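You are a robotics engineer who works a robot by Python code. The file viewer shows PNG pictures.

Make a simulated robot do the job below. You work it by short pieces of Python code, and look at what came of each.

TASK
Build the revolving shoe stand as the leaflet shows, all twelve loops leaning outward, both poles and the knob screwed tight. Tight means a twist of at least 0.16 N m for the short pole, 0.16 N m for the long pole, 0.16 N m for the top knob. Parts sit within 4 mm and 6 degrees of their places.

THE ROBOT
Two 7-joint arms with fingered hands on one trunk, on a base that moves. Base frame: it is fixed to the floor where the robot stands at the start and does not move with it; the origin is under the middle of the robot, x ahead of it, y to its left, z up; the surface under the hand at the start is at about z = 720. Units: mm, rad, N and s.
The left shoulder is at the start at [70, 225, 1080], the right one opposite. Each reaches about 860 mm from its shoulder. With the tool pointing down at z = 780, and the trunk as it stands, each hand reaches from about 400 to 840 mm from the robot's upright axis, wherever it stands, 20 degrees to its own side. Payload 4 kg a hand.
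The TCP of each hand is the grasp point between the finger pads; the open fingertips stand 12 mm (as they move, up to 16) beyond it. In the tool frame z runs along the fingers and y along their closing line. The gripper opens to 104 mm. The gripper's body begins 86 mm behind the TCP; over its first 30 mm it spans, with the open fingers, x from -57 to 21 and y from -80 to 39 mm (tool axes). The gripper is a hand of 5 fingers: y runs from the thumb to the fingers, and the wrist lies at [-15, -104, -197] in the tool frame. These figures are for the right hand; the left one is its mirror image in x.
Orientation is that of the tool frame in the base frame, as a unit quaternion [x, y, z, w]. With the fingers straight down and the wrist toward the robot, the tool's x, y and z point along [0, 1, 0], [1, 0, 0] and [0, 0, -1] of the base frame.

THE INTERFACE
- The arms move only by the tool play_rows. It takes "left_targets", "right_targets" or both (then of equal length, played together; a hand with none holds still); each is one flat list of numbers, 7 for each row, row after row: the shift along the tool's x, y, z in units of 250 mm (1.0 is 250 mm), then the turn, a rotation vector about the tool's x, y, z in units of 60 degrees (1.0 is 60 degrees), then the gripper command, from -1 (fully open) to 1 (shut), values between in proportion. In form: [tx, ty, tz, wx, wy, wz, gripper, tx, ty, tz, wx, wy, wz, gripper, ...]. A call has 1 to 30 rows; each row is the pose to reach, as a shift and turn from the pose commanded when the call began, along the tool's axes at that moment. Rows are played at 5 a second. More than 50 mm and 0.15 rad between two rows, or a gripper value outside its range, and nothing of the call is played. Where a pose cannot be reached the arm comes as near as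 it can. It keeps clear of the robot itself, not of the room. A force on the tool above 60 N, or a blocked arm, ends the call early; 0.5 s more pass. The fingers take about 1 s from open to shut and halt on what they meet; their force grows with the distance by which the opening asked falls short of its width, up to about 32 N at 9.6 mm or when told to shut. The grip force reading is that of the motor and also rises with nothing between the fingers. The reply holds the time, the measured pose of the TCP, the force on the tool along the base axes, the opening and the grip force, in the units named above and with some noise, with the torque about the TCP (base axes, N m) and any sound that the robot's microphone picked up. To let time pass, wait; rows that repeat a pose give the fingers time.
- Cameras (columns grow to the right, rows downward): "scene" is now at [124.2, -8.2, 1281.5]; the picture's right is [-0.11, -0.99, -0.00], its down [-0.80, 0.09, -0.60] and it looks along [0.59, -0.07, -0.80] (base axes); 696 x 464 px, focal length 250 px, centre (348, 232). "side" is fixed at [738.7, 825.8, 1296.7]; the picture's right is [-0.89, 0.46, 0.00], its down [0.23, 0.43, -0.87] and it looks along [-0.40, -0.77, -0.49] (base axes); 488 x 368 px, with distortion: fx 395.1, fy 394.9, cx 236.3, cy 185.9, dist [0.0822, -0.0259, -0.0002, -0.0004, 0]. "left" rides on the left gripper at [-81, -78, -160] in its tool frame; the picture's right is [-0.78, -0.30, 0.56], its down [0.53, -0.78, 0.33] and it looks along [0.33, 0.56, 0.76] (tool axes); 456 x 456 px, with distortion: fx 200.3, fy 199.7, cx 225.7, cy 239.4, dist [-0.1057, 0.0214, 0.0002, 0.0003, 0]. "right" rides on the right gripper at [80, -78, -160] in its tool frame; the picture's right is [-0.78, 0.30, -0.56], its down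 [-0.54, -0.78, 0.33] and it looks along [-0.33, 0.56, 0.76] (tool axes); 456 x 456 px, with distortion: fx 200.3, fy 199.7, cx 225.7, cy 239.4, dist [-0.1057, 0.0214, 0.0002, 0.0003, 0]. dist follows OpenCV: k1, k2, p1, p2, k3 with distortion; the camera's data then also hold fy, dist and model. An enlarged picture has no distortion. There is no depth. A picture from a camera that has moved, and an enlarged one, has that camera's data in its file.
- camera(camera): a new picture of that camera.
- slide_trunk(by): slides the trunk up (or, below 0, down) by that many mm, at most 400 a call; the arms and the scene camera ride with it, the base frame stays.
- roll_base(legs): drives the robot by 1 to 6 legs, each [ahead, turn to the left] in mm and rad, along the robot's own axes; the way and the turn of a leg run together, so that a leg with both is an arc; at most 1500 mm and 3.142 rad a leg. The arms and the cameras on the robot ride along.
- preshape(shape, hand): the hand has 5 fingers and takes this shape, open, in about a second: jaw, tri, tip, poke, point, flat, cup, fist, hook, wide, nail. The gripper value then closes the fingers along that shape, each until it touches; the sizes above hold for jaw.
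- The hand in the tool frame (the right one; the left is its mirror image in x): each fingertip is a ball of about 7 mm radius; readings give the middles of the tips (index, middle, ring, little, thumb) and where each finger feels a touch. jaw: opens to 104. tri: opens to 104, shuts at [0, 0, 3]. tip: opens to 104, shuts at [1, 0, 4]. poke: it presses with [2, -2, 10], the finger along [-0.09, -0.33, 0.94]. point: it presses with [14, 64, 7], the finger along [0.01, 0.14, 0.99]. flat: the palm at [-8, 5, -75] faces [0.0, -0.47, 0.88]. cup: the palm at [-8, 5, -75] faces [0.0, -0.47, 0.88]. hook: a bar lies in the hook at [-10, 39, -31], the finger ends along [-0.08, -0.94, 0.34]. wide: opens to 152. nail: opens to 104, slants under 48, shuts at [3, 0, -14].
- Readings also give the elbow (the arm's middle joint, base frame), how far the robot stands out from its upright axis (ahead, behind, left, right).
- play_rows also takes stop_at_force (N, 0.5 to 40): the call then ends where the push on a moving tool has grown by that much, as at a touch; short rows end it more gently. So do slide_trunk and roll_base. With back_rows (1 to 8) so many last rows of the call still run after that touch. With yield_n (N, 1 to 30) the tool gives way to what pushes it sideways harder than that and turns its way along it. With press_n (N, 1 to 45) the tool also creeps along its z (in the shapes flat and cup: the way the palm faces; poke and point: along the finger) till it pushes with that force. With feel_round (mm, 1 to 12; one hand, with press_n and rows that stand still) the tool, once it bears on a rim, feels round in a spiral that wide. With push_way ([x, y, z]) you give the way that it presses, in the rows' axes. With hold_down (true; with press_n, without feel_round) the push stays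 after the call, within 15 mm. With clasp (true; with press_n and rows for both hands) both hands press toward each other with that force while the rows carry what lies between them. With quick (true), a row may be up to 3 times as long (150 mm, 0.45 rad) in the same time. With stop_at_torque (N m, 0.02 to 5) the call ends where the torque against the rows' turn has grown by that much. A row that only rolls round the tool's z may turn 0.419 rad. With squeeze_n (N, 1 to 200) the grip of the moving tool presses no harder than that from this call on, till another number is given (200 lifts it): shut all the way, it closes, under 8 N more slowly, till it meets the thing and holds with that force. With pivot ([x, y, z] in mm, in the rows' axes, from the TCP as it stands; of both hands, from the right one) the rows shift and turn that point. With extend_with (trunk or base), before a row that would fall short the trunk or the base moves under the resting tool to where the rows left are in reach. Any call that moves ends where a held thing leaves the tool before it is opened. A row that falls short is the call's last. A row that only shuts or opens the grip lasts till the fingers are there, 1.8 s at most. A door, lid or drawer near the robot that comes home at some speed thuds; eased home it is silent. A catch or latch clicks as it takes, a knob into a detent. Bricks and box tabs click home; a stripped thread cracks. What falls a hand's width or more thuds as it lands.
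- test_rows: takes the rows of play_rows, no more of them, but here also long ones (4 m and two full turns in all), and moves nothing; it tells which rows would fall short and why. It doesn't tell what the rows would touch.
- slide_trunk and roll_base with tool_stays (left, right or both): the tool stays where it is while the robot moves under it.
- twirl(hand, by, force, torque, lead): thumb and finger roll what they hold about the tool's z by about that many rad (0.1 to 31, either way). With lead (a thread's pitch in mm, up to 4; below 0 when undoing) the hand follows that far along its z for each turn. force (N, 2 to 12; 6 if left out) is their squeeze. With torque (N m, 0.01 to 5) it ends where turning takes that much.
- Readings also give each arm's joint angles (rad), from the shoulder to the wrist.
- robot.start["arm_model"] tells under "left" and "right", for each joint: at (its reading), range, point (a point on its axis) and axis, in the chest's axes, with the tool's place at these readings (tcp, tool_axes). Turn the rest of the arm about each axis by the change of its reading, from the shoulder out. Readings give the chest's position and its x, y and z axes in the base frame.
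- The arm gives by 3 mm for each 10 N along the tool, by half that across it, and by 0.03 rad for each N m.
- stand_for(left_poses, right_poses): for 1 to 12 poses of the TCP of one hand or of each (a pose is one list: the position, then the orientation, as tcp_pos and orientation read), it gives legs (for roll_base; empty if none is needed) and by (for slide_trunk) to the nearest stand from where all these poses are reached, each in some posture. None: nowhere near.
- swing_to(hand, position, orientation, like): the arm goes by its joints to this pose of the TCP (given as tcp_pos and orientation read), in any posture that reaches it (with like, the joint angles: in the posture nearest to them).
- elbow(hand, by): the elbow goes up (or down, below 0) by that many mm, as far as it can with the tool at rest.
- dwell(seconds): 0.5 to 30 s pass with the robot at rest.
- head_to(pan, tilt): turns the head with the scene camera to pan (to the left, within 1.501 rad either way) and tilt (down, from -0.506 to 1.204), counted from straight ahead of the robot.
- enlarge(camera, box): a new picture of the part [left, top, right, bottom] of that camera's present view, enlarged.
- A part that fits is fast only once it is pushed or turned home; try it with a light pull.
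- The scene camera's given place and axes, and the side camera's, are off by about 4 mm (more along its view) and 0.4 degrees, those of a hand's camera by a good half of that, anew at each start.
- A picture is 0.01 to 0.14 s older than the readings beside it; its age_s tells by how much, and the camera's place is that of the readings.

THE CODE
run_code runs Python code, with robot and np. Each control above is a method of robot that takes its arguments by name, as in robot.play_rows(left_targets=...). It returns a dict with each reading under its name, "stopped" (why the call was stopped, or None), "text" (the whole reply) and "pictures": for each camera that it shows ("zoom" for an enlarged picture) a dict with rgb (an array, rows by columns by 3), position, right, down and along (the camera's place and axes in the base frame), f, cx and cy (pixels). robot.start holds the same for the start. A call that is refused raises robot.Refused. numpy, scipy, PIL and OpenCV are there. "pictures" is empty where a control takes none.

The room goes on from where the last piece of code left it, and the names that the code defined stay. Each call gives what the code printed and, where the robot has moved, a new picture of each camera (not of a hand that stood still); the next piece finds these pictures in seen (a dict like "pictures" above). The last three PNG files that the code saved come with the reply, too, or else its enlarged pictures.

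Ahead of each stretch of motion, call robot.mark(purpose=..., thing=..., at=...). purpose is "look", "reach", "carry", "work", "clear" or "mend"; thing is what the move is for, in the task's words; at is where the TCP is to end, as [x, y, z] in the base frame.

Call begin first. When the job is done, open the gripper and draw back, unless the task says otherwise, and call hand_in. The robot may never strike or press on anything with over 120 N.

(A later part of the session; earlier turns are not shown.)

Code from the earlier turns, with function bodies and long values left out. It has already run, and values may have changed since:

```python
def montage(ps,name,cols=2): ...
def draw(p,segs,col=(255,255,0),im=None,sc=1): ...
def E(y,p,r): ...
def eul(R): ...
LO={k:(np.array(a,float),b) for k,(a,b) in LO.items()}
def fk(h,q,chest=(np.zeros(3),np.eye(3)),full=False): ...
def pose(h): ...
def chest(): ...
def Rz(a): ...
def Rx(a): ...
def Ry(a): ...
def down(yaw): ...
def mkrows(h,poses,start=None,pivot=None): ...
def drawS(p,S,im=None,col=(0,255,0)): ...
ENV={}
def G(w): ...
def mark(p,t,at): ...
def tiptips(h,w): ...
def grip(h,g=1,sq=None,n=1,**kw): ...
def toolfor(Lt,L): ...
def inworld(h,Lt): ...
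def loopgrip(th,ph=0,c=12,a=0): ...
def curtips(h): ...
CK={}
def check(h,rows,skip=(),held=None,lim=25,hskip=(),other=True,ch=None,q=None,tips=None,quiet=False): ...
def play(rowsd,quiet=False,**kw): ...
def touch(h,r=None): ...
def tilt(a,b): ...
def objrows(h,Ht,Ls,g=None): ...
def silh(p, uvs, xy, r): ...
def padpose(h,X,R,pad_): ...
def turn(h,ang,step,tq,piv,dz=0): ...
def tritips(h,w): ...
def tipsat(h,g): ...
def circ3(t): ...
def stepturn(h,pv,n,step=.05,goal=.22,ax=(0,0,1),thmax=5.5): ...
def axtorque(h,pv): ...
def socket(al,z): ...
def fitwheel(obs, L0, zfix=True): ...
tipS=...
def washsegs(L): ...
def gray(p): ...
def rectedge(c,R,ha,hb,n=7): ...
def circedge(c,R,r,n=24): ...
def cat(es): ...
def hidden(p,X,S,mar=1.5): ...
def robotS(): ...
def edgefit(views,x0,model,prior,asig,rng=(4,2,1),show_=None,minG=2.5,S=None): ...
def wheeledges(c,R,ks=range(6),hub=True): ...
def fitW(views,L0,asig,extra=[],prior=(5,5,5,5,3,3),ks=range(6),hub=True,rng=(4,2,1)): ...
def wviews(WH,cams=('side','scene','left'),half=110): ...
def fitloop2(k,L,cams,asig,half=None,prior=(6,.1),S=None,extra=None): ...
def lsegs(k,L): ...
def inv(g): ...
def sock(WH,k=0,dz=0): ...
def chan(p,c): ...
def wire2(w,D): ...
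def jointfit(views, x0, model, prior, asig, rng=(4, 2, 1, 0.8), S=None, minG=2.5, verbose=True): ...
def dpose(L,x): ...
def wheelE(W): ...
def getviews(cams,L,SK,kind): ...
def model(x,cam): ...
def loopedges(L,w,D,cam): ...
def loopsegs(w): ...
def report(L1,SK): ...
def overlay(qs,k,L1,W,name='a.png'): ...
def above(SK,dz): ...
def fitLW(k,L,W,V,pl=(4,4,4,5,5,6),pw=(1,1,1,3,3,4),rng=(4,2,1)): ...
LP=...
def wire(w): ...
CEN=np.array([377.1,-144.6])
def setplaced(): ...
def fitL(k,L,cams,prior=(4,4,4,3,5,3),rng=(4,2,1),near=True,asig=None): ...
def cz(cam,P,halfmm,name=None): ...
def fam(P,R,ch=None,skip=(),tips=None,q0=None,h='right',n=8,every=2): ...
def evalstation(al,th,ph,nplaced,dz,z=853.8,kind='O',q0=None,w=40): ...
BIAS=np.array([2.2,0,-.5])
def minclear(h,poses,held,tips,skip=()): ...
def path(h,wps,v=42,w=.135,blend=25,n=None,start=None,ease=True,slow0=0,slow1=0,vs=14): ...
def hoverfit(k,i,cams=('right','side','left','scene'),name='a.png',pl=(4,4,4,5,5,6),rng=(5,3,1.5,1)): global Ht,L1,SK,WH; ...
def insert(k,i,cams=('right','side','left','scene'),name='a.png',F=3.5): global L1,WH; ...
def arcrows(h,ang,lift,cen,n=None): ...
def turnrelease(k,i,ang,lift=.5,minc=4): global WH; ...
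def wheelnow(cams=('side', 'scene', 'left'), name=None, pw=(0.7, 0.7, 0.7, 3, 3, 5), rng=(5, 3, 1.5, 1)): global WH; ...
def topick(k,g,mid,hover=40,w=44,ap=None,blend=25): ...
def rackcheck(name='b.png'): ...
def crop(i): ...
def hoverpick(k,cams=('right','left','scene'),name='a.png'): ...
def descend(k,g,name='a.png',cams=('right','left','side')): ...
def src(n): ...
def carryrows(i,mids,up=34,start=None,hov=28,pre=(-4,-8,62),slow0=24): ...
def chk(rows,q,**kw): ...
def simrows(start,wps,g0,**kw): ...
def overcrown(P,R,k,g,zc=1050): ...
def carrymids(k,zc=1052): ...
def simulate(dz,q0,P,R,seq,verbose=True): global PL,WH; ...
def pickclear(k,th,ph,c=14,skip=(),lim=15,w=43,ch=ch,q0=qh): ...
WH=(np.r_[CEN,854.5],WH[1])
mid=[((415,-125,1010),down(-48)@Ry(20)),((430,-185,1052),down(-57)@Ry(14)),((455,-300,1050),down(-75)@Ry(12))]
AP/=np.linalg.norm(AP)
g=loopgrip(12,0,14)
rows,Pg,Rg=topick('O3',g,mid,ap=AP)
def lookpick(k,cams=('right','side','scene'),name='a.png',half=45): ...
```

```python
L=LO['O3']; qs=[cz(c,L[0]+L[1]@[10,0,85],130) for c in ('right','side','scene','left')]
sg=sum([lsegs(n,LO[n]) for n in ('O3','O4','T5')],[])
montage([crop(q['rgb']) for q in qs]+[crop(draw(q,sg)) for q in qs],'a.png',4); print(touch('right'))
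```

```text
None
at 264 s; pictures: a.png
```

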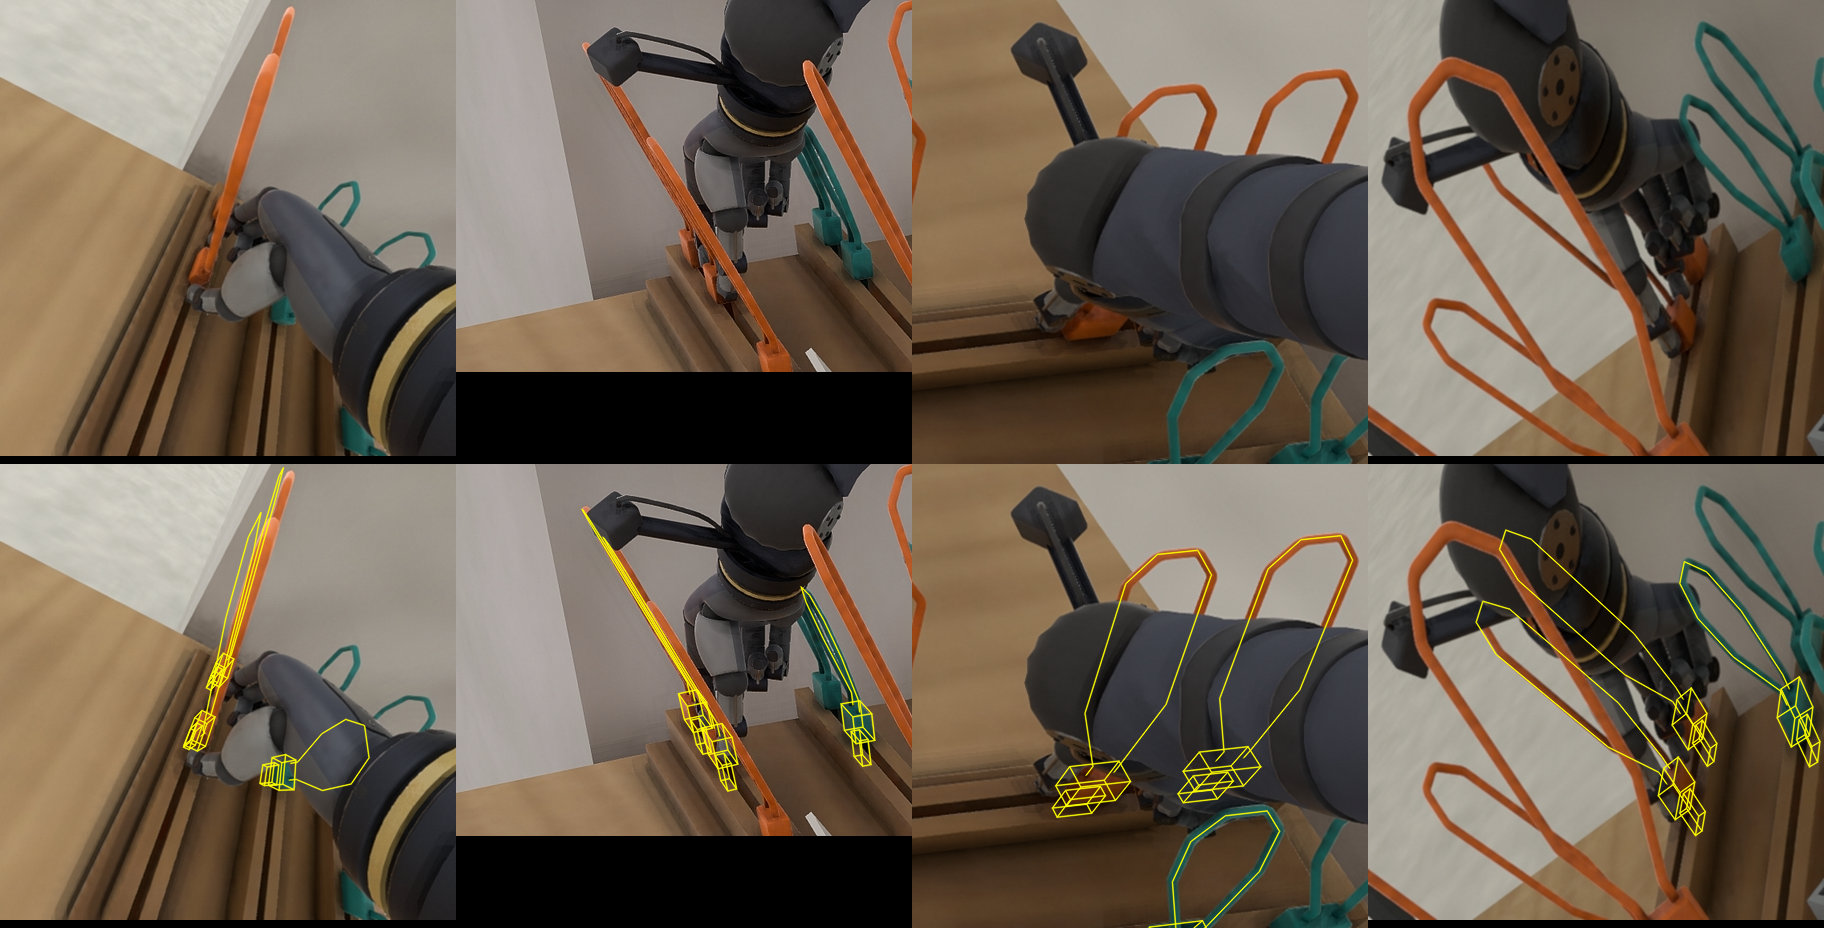

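```python
grip('right',1,18,n=2); print(touch('right'))
Ht=inv(g); ENV.pop('O3')
held=LP['O'][::5]@Ht[1].T+Ht[0]
L0=inworld('right',Ht); print(L0[0],eul(L0[1]))
def carryrows(i,mids,up=34,hov=28,pre=(-2,-5,62),slow0=24,upv=None):
    SK=sock(WH,i); L0=inworld('right',Ht); u=L0[1][:,2] if upv is None else np.array(upv)
    W=[(L0[0]+u*up,L0[1])]+[(np.array(p,float),y if np.ndim(y) else E(y,0,0)) for p,y in mids]+[(SK[0]+np.array(pre,float),SK[1]),(SK[0]+[0,0,hov]-BIAS,SK[1])]
    return path('right',[toolfor(Ht,L) for L in W],slow0=slow0,slow1=12,blend=22)
for m in ([((510,-535,900),E(0,3,0)),((470,-350,1045),22),((412,-175,1052),75),((368,-85,980),102)],
          [((510,-535,900),E(0,3,0)),((420,-400,985),15),((335,-270,975),55),((335,-150,950),95)],
          [((508,-535,890),E(0,3,0)),((460,-370,1035),22),((395,-215,1045),70),((362,-95,975),102)]):
    rows=carryrows(3,m); check('right',rows[2:],held=held,tips=curtips('right'))
```

```text
right [ 510.7 -543.4  782.9] R [-89.54  -0.04   9.18] w 28.0 ff 18.0 F [-0.4, 0.5, 0.8] T [0.02, -0.04, -0.03] el [259.1, -443.1, 1207.1]
t 265.6 stopped: None ["right joints allow a turn about the tool's z of: [0.524, -1.047]"] chest z 1371.2
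[0.8, 18.2, 2.7] [0.3, -21.6, 3.4]
[[0.9, 14.4, 3.3], None, None, None, [0.0, -15.6, 3.0]]
[ 510.78 -542.61  765.39] [ 0.45  2.82 -0.04]
right 25 rows; ik err 0.3 joint margin 0.07 j 4 q [ 1.01  0.72 -2.    2.1   0.03 -0.95  1.79] elbow [ 284.33 -428.78 1224.82] 
   {'O4': (13.7, 'f0', 0.0), 'T5': (7.8, 'f3', 0.0), 'rack*': (15.7, 'held', 0.0), 'pO5*': (9.2, 'held', 11.5), 'wh*': (8.6, 'held', 24.0)}
right 24 rows; ik err 0.2 joint margin 0.02 j 4 q [ 1.04  0.71 -2.05  2.1   0.02 -0.95  1.83] elbow [ 290.88 -425.74 1230.48] 
   {'O4': (13.8, 'f0', 0.0), 'T5': (7.9, 'f3', 0.0), 'rack*': (16.0, 'held', 0.0), 'pO5': (21.5, 'f0', 12.5), 'wh*': (8.6, 'held', 23.0)}
right 24 rows; ik err 0.3 joint margin 0.02 j 4 q [ 1.    0.72 -1.99  2.1   0.03 -0.95  1.78] elbow [ 282.44 -429.6  1223.19] 
   {'O4': (14.1, 'f0', 0.0), 'T5': (7.9, 'f3', 0.0), 'rack*': (16.4, 'held', 0.0), 'pO5': (24.1, 'th', 11.0), 'pO5*': (1.5, 'held', 11.5), 'wh*': (8.6, 'held', 23.0)}
at 266 s; pictures: scene, right, side
```

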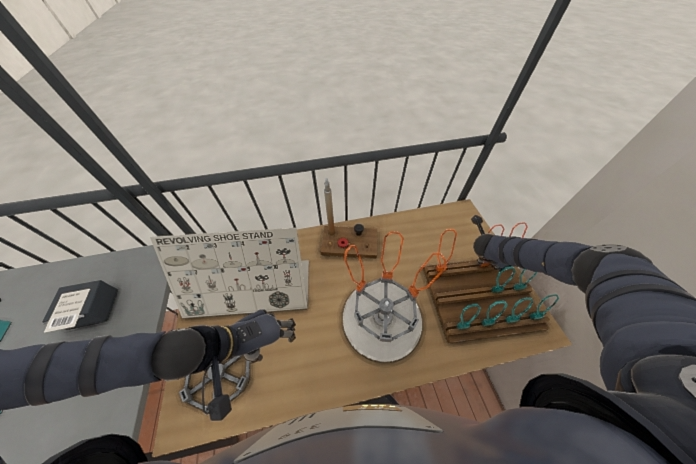

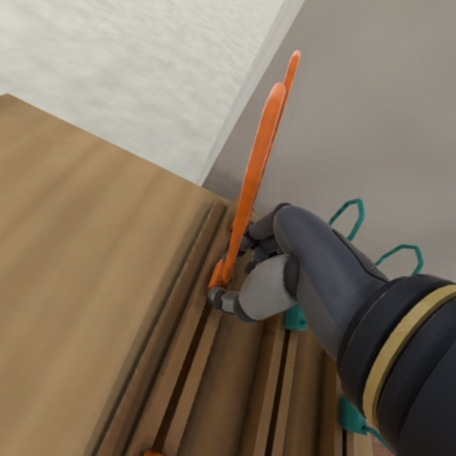

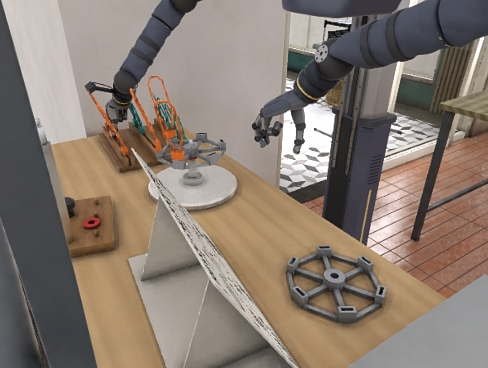

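```python
best=None
for m in ([((510,-535,900),E(0,3,0)),((485,-365,1058),20),((430,-195,1064),68),((378,-92,985),100)],
          [((512,-535,905),E(0,3,0)),((495,-370,1060),20),((440,-200,1064),65),((385,-95,985),98)]):
    rows=carryrows(3,m); ok=check('right',rows[2:],held=held,tips=curtips('right')); c=CK['right']
    if ok and c['mg']>.09 and min(v[0] for n,v in c['best'].items() if n[0]=='p')>15 and best is None: best=rows
if best:
    mark('carry','orange loop',best[-1][0]); r=play({'right':best}); print(touch('right'))
    if not r['stopped']: hoverfit('O3',3)
```

```text
right 25 rows; ik err 0.3 joint margin 0.09 j 4 q [ 1.    0.72 -2.    2.1   0.03 -0.95  1.78] elbow [ 283.34 -429.21 1223.97] 
   {'O4': (13.8, 'f0', 0.0), 'T5': (7.9, 'f3', 0.0), 'rack*': (15.9, 'held', 0.0), 'wh*': (8.6, 'held', 24.0)}
Traceback (most recent call last):
  File "code132", line 5, in <module>
    if ok and c['mg']>.09 and min(v[0] for n,v in c['best'].items() if n[0]=='p')>15 and best is None: best=rows
                              ~~~^^^^^^^^^^^^^^^^^^^^^^^^^^^^^^^^^^^^^^^^^^^^^^^^
ValueError: min() iterable argument is empty
at 266 s; pictures: none, as the robot has not moved
```

```python
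def crownclear(): return min([v[0] for n,v in CK['right']['best'].items() if n[0]=='p']+[25])
rows=carryrows(3,[((512,-535,905),E(0,3,0)),((492,-370,1056),20),((437,-200,1060),65),((383,-95,985),98)])
ok=check('right',rows[2:],held=held,tips=curtips('right'))
if ok and CK['right']['mg']>.08 and crownclear()>15:
    mark('carry','orange loop',rows[-1][0]); r=play({'right':rows}); print(touch('right'))
    if not r['stopped']: hoverfit('O3',3)
```

```text
right 25 rows; ik err 0.2 joint margin 0.11 j 4 q [ 1.01  0.72 -2.01  2.1   0.03 -0.95  1.79] elbow [ 284.79 -428.58 1225.21] 
   {'O4': (13.6, 'f0', 0.0), 'T5': (7.8, 'f3', 0.0), 'rack*': (15.4, 'held', 0.0), 'wh*': (8.6, 'held', 24.0)}
right [353.2 -59.1 903.6] R [17.12  1.98 13.69] w 24.9 ff 17.6 F [-0.1, 0.3, -1.1] T [-0.02, 0.0, -0.02] el [287.3, -425.0, 1226.3]
t 271.4 stopped: None ["right joints allow a turn about the tool's z of: [1.92, -5.76]"] chest z 1370.1
[[0.2, 15.3, 4.5], None, None, None, [-0.4, -15.6, 2.7]]
  shifts {'right': [1.8, 2.2], 'side': [0.0, -0.0], 'left': [-1.0, 2.0], 'scene': [0.0, 0.6]} n {'right': [127, 59], 'side': [170, 130], 'left': [169, 89], 'scene': [107, 18]} med 0.44
  dL [-0.59  0.23 -2.25 -2.27 -0.45  0.08] wheel [ 376.87 -144.91  853.54] [-72.55   2.2   -2.77]
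tab tip in socket frame [ 0.27 -2.27  6.51] rot [-0.56  2.8  -0.43]
at 271 s; pictures: scene, right, side, a.png
```

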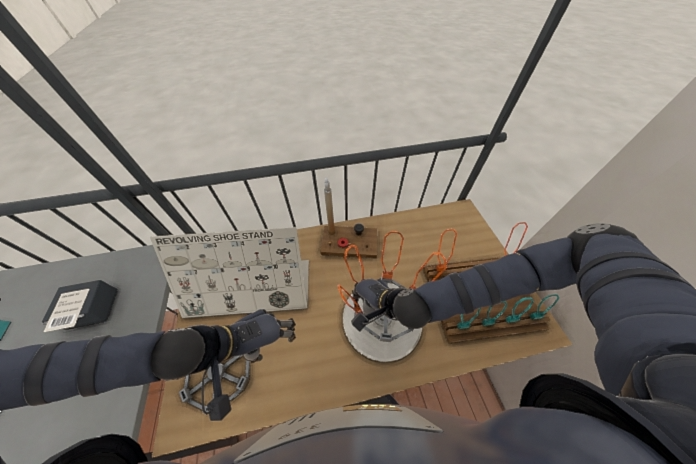

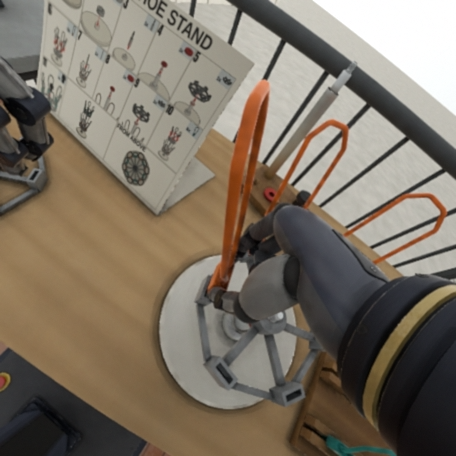

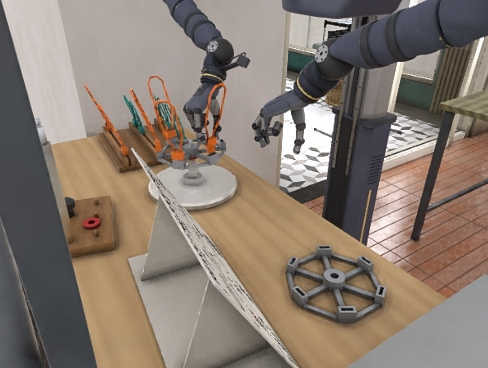

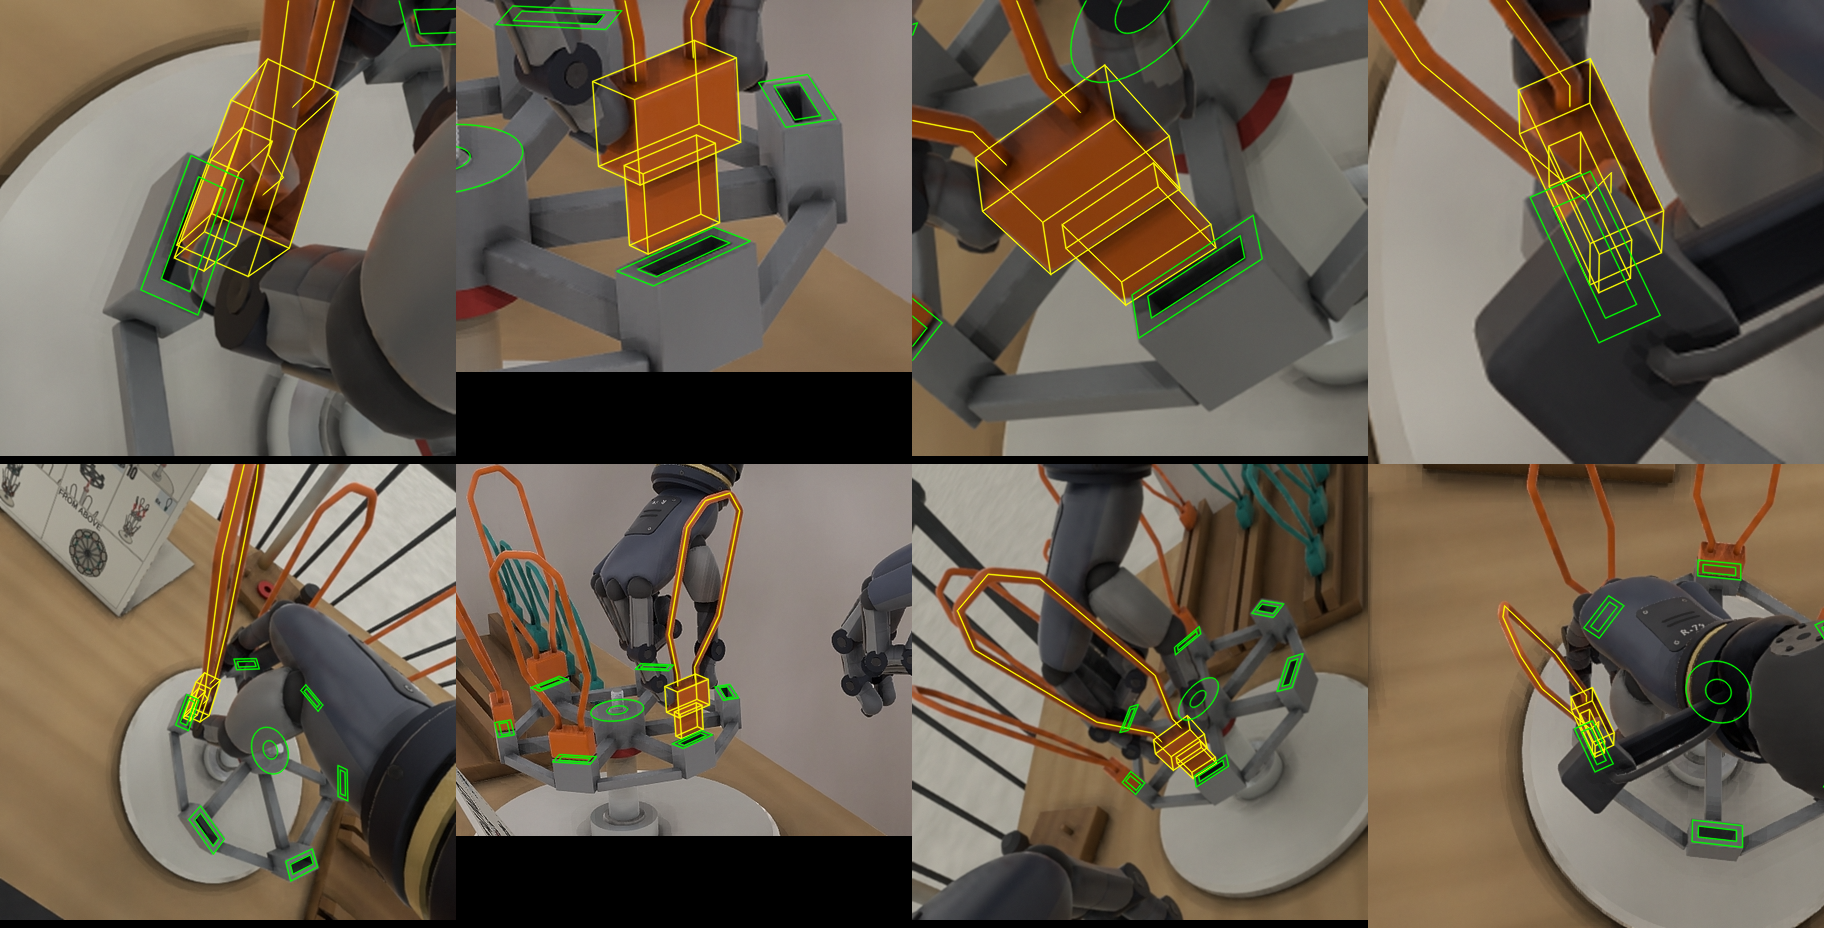

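```python
gap=insert('O3',3); print(gap)
```

```text
right [349.4 -58.9 874.7] R [18.17  2.32 16.5 ] w 25.1 ff 17.8 F [-1.2, 0.4, 3.9] T [0.02, 0.01, -0.04] el [278.0, -430.8, 1213.7]
t 273.6 stopped: None ["right joints allow a turn about the tool's z of: [2.094, -5.76]"] chest z 1369.9
depth by arm [ 2.46  0.24 -2.48] [[0.3, 15.2, 3.9], None, None, None, [-0.4, -16.1, 3.5]]
  shifts {'right': [1.1, 2.7], 'side': [0.0, 1.3], 'left': [-0.7, 2.0], 'scene': [-0.2, 1.1]} n {'right': [138, 56], 'side': [171, 86], 'left': [169, 57], 'scene': [113, 19]} med 0.47
  dL [ 0.62 -1.24 -3.26 -0.69 -0.87 -0.41] wheel [ 376.66 -143.6   851.1 ] [-72.25  -1.45  -3.66]
tab tip in socket frame [  0.69  -0.52 -16.49] rot [-1.72 -2.72  0.07]
3.539117457459752
at 274 s; pictures: scene, right, side, a.png
```

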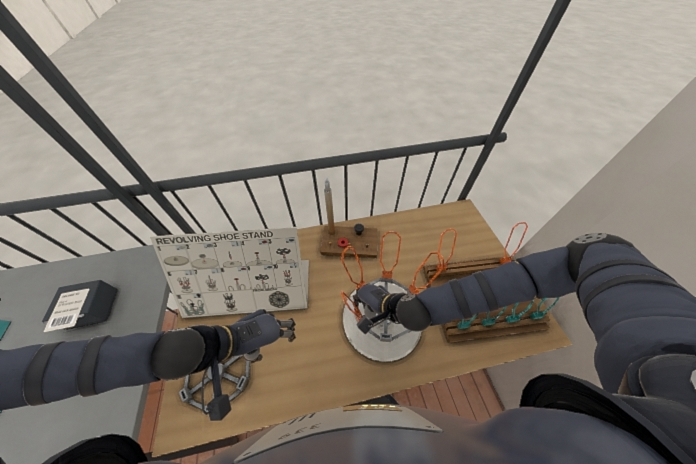

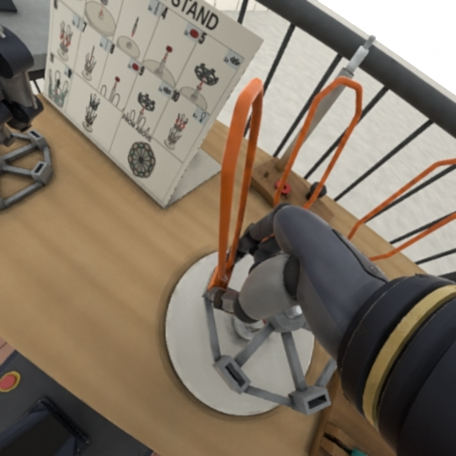

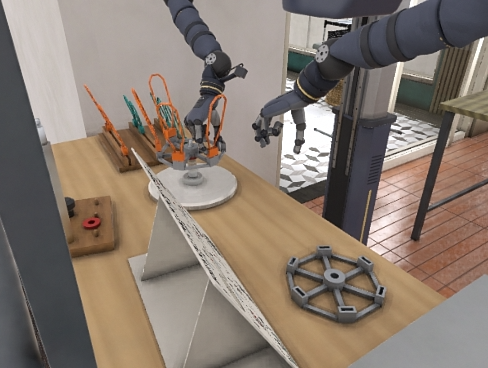

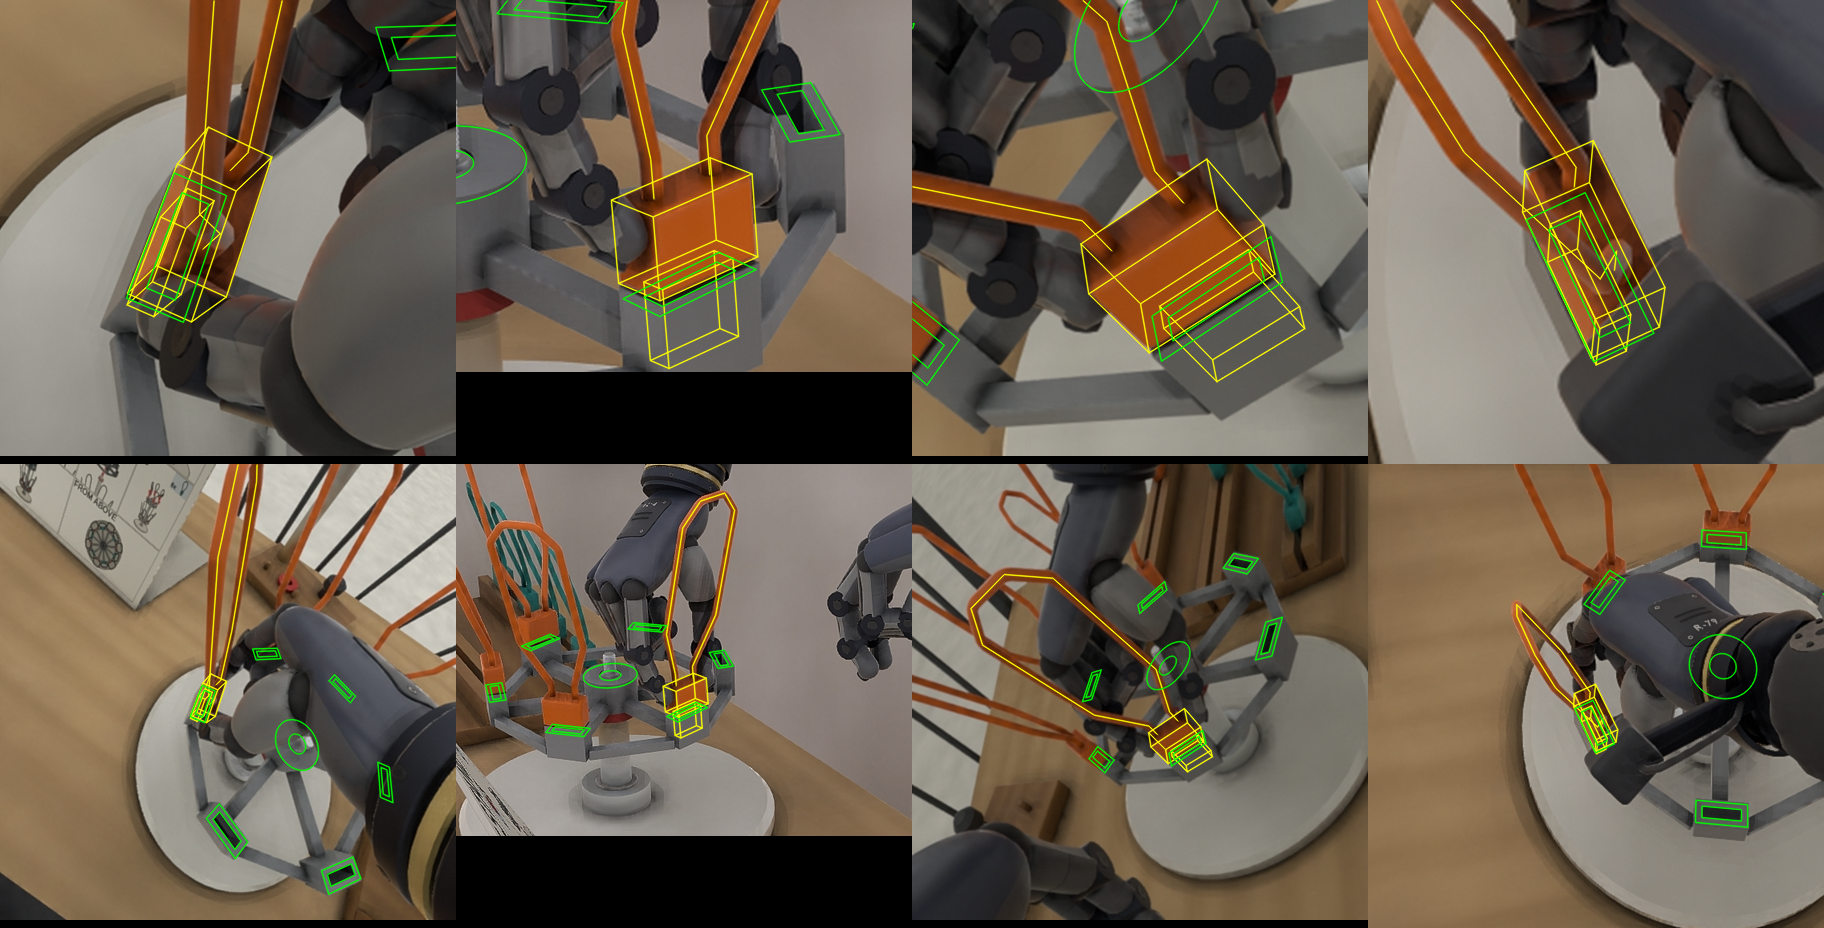

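```python
WH=(np.r_[CEN,854.5],Rz(eul(WH[1])[0])); setplaced()
ok=turnrelease('O3',3,-59,lift=2.5); print(ok)
def resetwheel(tl=(0,0)):
    global WH
    WH=(np.r_[CEN,WH[0][2] if WH[0][2]>1000 else 854.5],WH[1]); setplaced()
if ok:
    WH=(WH[0],tilt(2,1.5)@WH[1]); wheelnow(name='a.png'); resetwheel()
```

```text
right 10 rows; ik err 0.2 joint margin 0.47 j 6 q [ 0.75  0.49 -1.66  1.83  0.09 -1.53  2.37] elbow [ 273.91 -363.9  1149.84] 
   {}
  at end {'pO2': (21.4, 'f0')}
right [436.6 -80.9 874.1] R [-41.28   2.13  16.23] w 24.3 ff 18.1 F [-0.5, 0.3, 1.2] T [-0.02, 0.02, -0.02] el [273.9, -362.3, 1151.8]
t 275.9 stopped: None ["right joints allow a turn about the tool's z of: [1.396, -6.283]"] chest z 1370.3
open 42.5 [-1.2, 0.0, -0.1] [0.759, 0.494, -1.669, 1.826, 0.096, -1.532, 2.382] [273.9, -362.3, 1151.8]
True
  shifts {'side': [-0.1, 0.9], 'scene': [0.1, 1.0], 'left': [-1.0, 1.5]} n {'side': [40, 57, 52, 65, 118], 'scene': [18, 53, 28, 66, 55], 'left': [42, 83, 60, 19, 66]} med 0.35
wheel [ 376.93 -145.22  854.72] [-132.34    0.17   -2.2 ] gap,lean {'O5': [0.2, 1.3], 'O6': [-0.3, 0.7], 'O2': [-0.1, 1.7], 'O3': [-0.1, -0.4]}
at 277 s; pictures: scene, right, side, a.png
```

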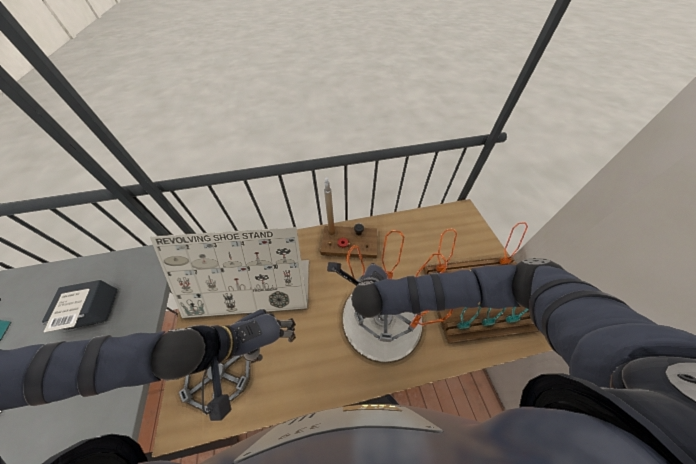

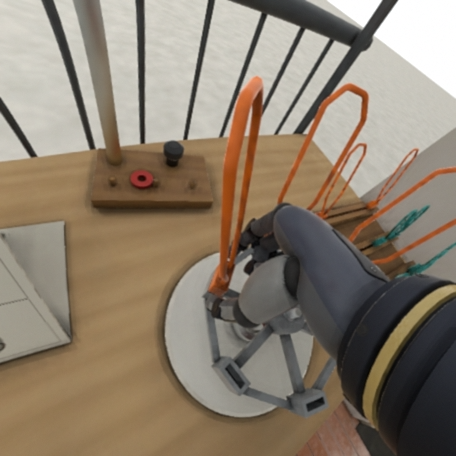

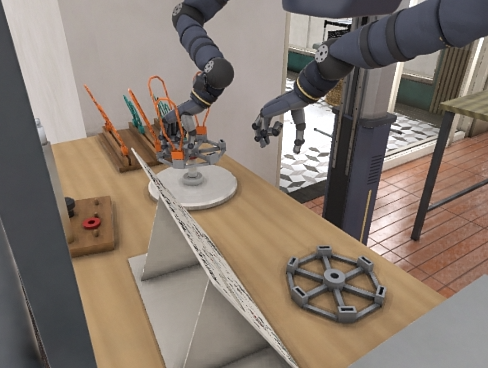

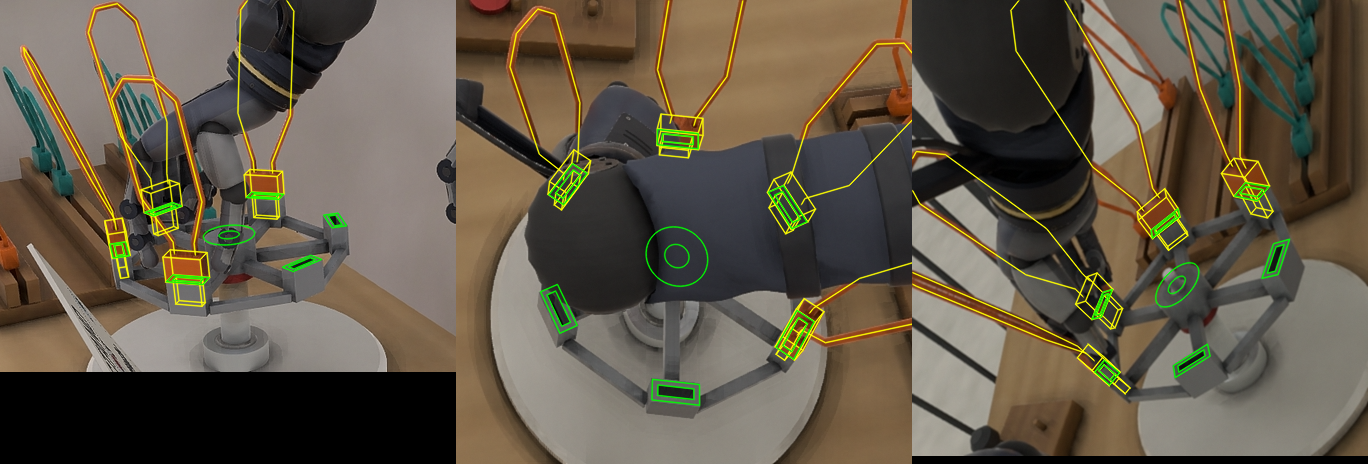

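```python
P,R=pose('right'); g=loopgrip(12,0,14)
def outmid(P,R,zc=1052): 
    rad=np.r_[P[:2]-CEN,0]; rad/=np.linalg.norm(rad)
    return [(P-R[:,2]*45-rad*3,R),((415,-120,zc-50),down(-47)@Ry(15)),((432,-185,zc),down(-57)@Ry(12)),((457,-305,zc),down(-75)@Ry(10))]
rows,Pg,Rg=topick('O4',g,outmid(P,R),ap=AP); ok=check('right',rows)
ok2=check('right',path('right',[(Pg,Rg)],start=rows[-1][:2]),q=CK['right']['q'],tips=tiptips('right',43))
print(robot.test_rows(right_targets=mkrows('right',rows+[(Pg,Rg,G(43))],pose('right')))['text'][:600])
```

```text
right 21 rows; ik err 0.4 joint margin 0.02 j 6 q [ 0.77  0.88 -1.42  0.79  0.67 -0.85  2.08] elbow [ 228.88 -468.07 1211.22] 
   {'pO2': (20.3, 'f0', 0.0), 'pO3': (9.1, 'f0', 0.0), 'pO6': (23.8, 'th', 8.0), 'O4': (7.7, 'th', 20.0), 'T6': (6.2, 'f3', 20.0)}
right 3 rows; ik err 0.2 joint margin 0.43 j 4 q [ 0.74  0.7  -1.41  0.47  0.72 -0.71  1.99] elbow [ 251.75 -424.26 1178.23] 
   {'O4': (3.8, 'th', 2.0), 'T6': (0.7, 'palm', 2.0), 'T5': (15.4, 'wrist', 2.0), 'rack': (7.5, 'f0', 2.0)}
every row is in reach
right fingertips at the last pose, as now bent (base frame): [[513.0, -650.0, 776.0], [496.0, -618.0, 826.0], [478.0, -616.0, 833.0], [465.0, -615.0, 837.0], [511.0, -593.0, 777.0]]
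at 277 s; pictures: scene, side
```

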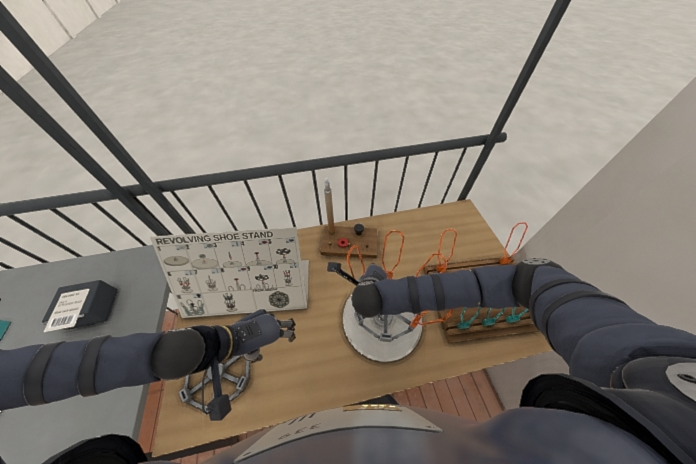

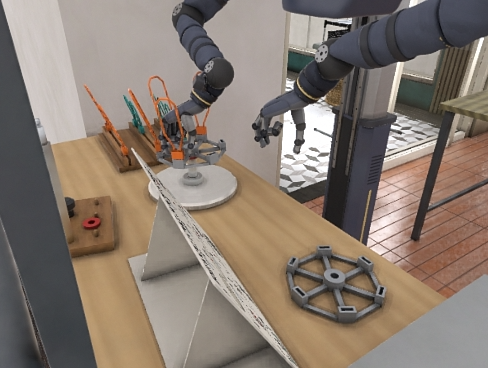

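```python
def outmid(P,R,zc=1052,th=12,ph=0,yw=(-47,-57,-75)): 
    rad=np.r_[P[:2]-CEN,0]; rad/=np.linalg.norm(rad)
    return [(P-R[:,2]*45-rad*3,R),((415,-120,zc-50),down(yw[0])@Ry((15+th)/2)@Rx(ph/2)),((432,-185,zc),down(yw[1])@Ry(th)@Rx(ph)),((457,-305,zc),down(yw[2])@Ry((th+9)/2)@Rx(ph))]
for th in (5,15,25):
    for ph in (0,8,16):
        rows,Pg,Rg=topick('O4',g,outmid(P,R,th=th,ph=ph),ap=AP); check('right',rows,quiet=True); c=CK['right']; print(th,ph,round(c['mg'],2),round(c['err'],1),{k:v[0] for k,v in c['best'].items()},np.round(fk('right',c['q'],chest(),True)[2][3]))
```

```text
5 0 0.02 0.5 {'pO2': 20.3, 'pO3': 9.1, 'pO6': 23.7, 'O4': 7.7, 'T6': 6.2} [ 239. -469. 1222.]
5 8 0.04 0.2 {'pO2': 20.3, 'pO3': 9.1, 'O4': 7.7, 'T6': 6.2} [ 222. -467. 1203.]
5 16 0.17 0.2 {'pO2': 20.3, 'pO3': 9.1, 'O4': 7.7, 'T6': 6.2} [ 222. -467. 1203.]
15 0 0.02 0.2 {'pO2': 20.3, 'pO3': 9.1, 'pO6': 23.9, 'O4': 7.7, 'T6': 6.2} [ 224. -467. 1205.]
15 8 0.16 0.2 {'pO2': 20.3, 'pO3': 9.1, 'O4': 7.7, 'T6': 6.2} [ 224. -467. 1205.]
15 16 0.22 0.2 {'pO2': 20.3, 'pO3': 9.1, 'O4': 7.7, 'T6': 6.2} [ 225. -467. 1206.]
25 0 0.13 0.2 {'pO2': 20.3, 'pO3': 9.1, 'pO6': 24.1, 'O4': 7.7, 'T6': 6.2} [ 225. -467. 1207.]
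25 8 0.14 0.2 {'pO2': 20.3, 'pO3': 9.1, 'O4': 7.7, 'T6': 6.2} [ 226. -468. 1208.]
25 16 0.15 0.2 {'pO2': 20.2, 'pO3': 9.1, 'O4': 7.7, 'T6': 6.2} [ 227. -468. 1209.]
at 277 s; pictures: none, as the robot has not moved
```

```python
rows,Pg,Rg=topick('O4',g,outmid(P,R,th=15,ph=10),ap=AP)
if check('right',rows) and CK['right']['mg']>.1:
    mark('reach','orange loop',Pg); r=play({'right':rows}); lookpick('O4')
```

```text
right 21 rows; ik err 0.2 joint margin 0.19 j 6 q [ 0.73  0.88 -1.32  0.79  0.63 -0.87  2.05] elbow [ 224.18 -467.08 1205.22] 
   {'pO2': (20.3, 'f0', 0.0), 'pO3': (9.1, 'f0', 0.0), 'O4': (7.7, 'th', 20.0), 'T6': (6.2, 'f3', 20.0)}
right [ 510.1 -621.9  820.3] R [-89.42   0.07   9.4 ] w 43.1 ff 0.1 F [-0.4, 0.3, 0.2] T [0.01, -0.01, 0.0] el [219.7, -463.2, 1201.5]
t 282.1 stopped: None ["right joints allow a turn about the tool's z of: [0.524, -1.571]"] chest z 1370.4
at 282 s; pictures: scene, right, side, a.png
```

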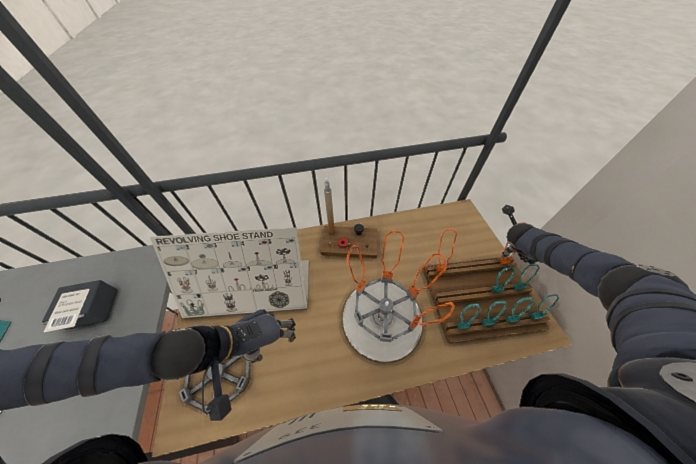

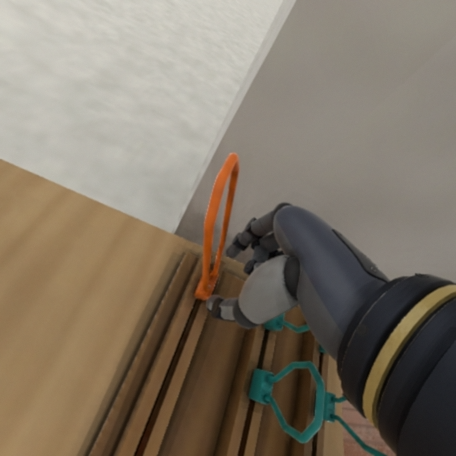

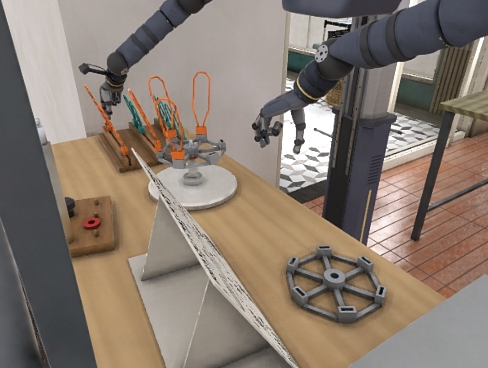

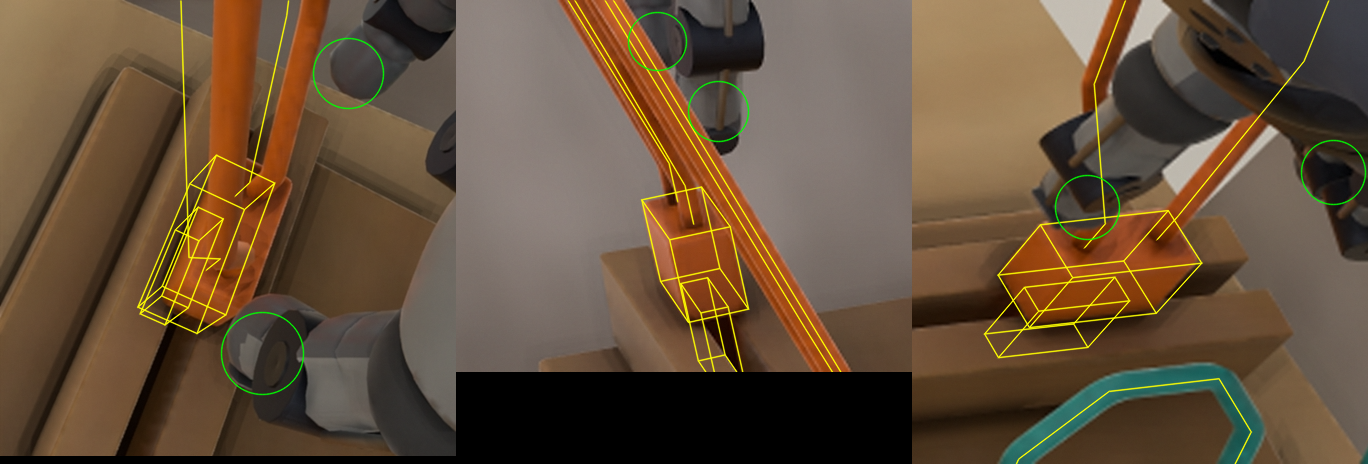

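```python
descend('O4',g,cams=('right','side','scene'))
```

```text
right [ 511.9 -623.   782.2] R [-89.64   0.2    8.72] w 42.4 ff 0.1 F [-0.1, -0.4, 0.2] T [-0.05, 0.02, 0.01] el [248.5, -421.6, 1175.3]
t 283.3 stopped: None ["right joints allow a turn about the tool's z of: [0.175, -1.222]"] chest z 1370.4
reading-target [-0.88 -0.8   0.69]
at 283 s; pictures: scene, right, side, a.png
```

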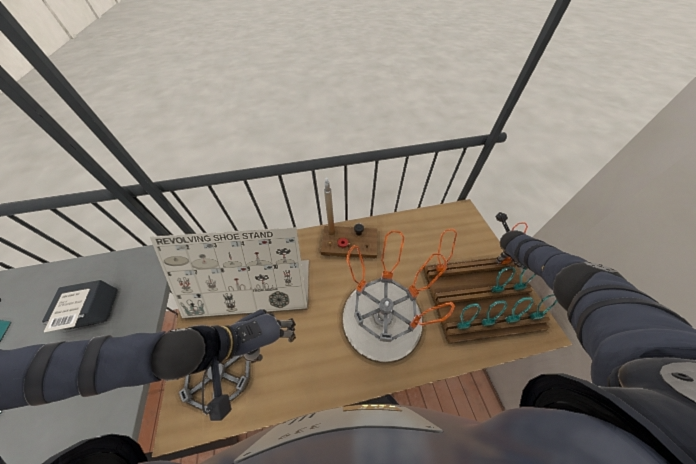

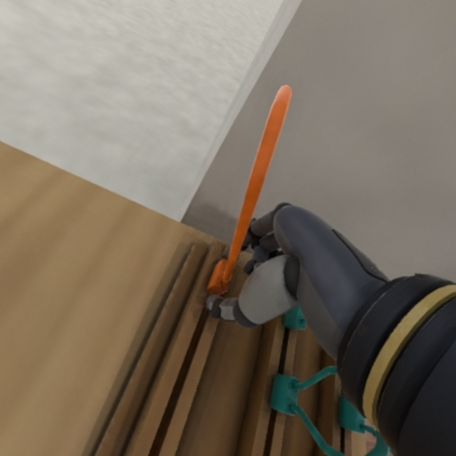

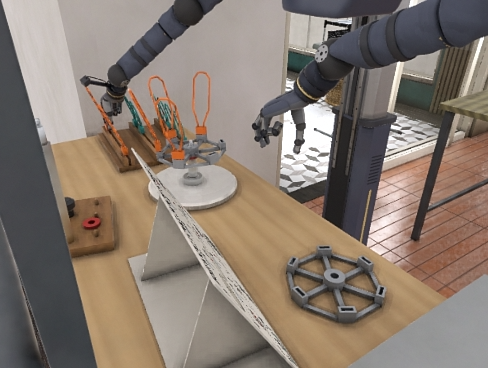

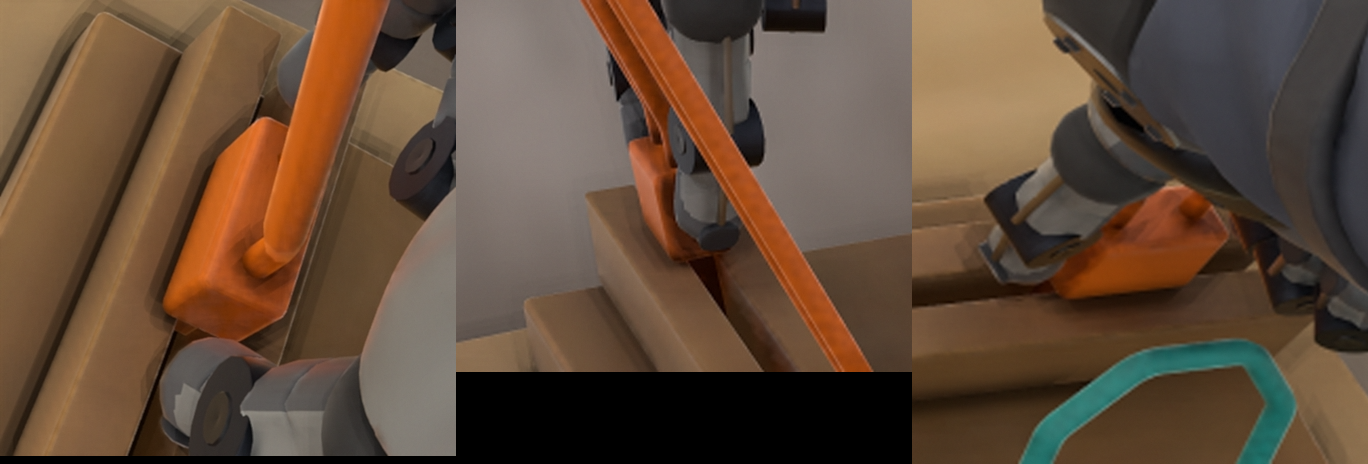

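```python
HtO3=Ht
grip('right',1,18,n=2); print(touch('right'))
ENV.pop('O4'); Ht=inv(g); Ht=(Ht[0],Ht[1]@Ry(2))
held=LP['O'][::5]@Ht[1].T+Ht[0]
L0=inworld('right',Ht); print(L0[0],eul(L0[1]))
cands=[]
for m in ([((512,-612,905),E(0,5,0)),((492,-385,1056),20),((437,-200,1060),65),((383,-95,985),98)],
          [((512,-612,905),E(0,5,0)),((495,-385,1056),20),((445,-200,1060),65),((388,-95,985),98)]):
    rows=carryrows(4,m,upv=(.03,0,1)); ok=check('right',rows[2:],held=held,tips=curtips('right')); cands.append(rows)
    q=CK['right']['q']; check('right',objrows('right',Ht,[sock(WH,4)]),q=q,tips=curtips('right'))
```

```text
right [ 512.1 -623.1  782. ] R [-89.53   0.19   8.83] w 24.1 ff 18.3 F [0.7, 0.8, -0.3] T [0.0, 0.01, -0.02] el [246.8, -421.5, 1171.5]
t 285.0 stopped: None ["right joints allow a turn about the tool's z of: [0.175, -1.222]"] chest z 1370.4
[0.1, 18.6, 4.6] [-0.4, -20.9, 3.0]
[[-0.6, 13.9, 3.7], None, None, None, [-0.2, -17.2, 2.8]]
[ 512.07 -622.24  764.5 ] [0.49 5.17 0.19]
right 26 rows; ik err 0.2 joint margin 0.11 j 4 q [ 0.66  0.81 -1.61  2.1   0.07 -0.89  1.48] elbow [ 217.77 -449.46 1179.2 ] 
   {'T6': (7.4, 'f3', 0.0), 'rack*': (14.9, 'held', 0.0), 'wh*': (8.6, 'held', 25.0)}
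right 1 rows; ik err 0.0 joint margin 0.5 j 4 q [ 0.63  0.78 -1.61  2.01  0.02 -0.83  1.5 ] elbow [ 214.26 -442.29 1168.51] 
   {'wh': (5.9, 'f0', 0.0), 'pO5': (13.7, 'arm', 0.0)}
right 26 rows; ik err 0.2 joint margin 0.13 j 4 q [ 0.66  0.81 -1.61  2.1   0.07 -0.89  1.48] elbow [ 217.43 -449.47 1178.96] 
   {'T6': (7.5, 'f3', 0.0), 'rack*': (14.9, 'held', 0.0), 'wh*': (8.6, 'held', 25.0)}
right 1 rows; ik err 0.0 joint margin 0.5 j 4 q [ 0.62  0.78 -1.61  2.01  0.02 -0.83  1.5 ] elbow [ 213.92 -442.31 1168.29] 
   {'wh': (5.9, 'f0', 0.0), 'pO5': (13.7, 'arm', 0.0)}
at 285 s; pictures: scene, right, side
```

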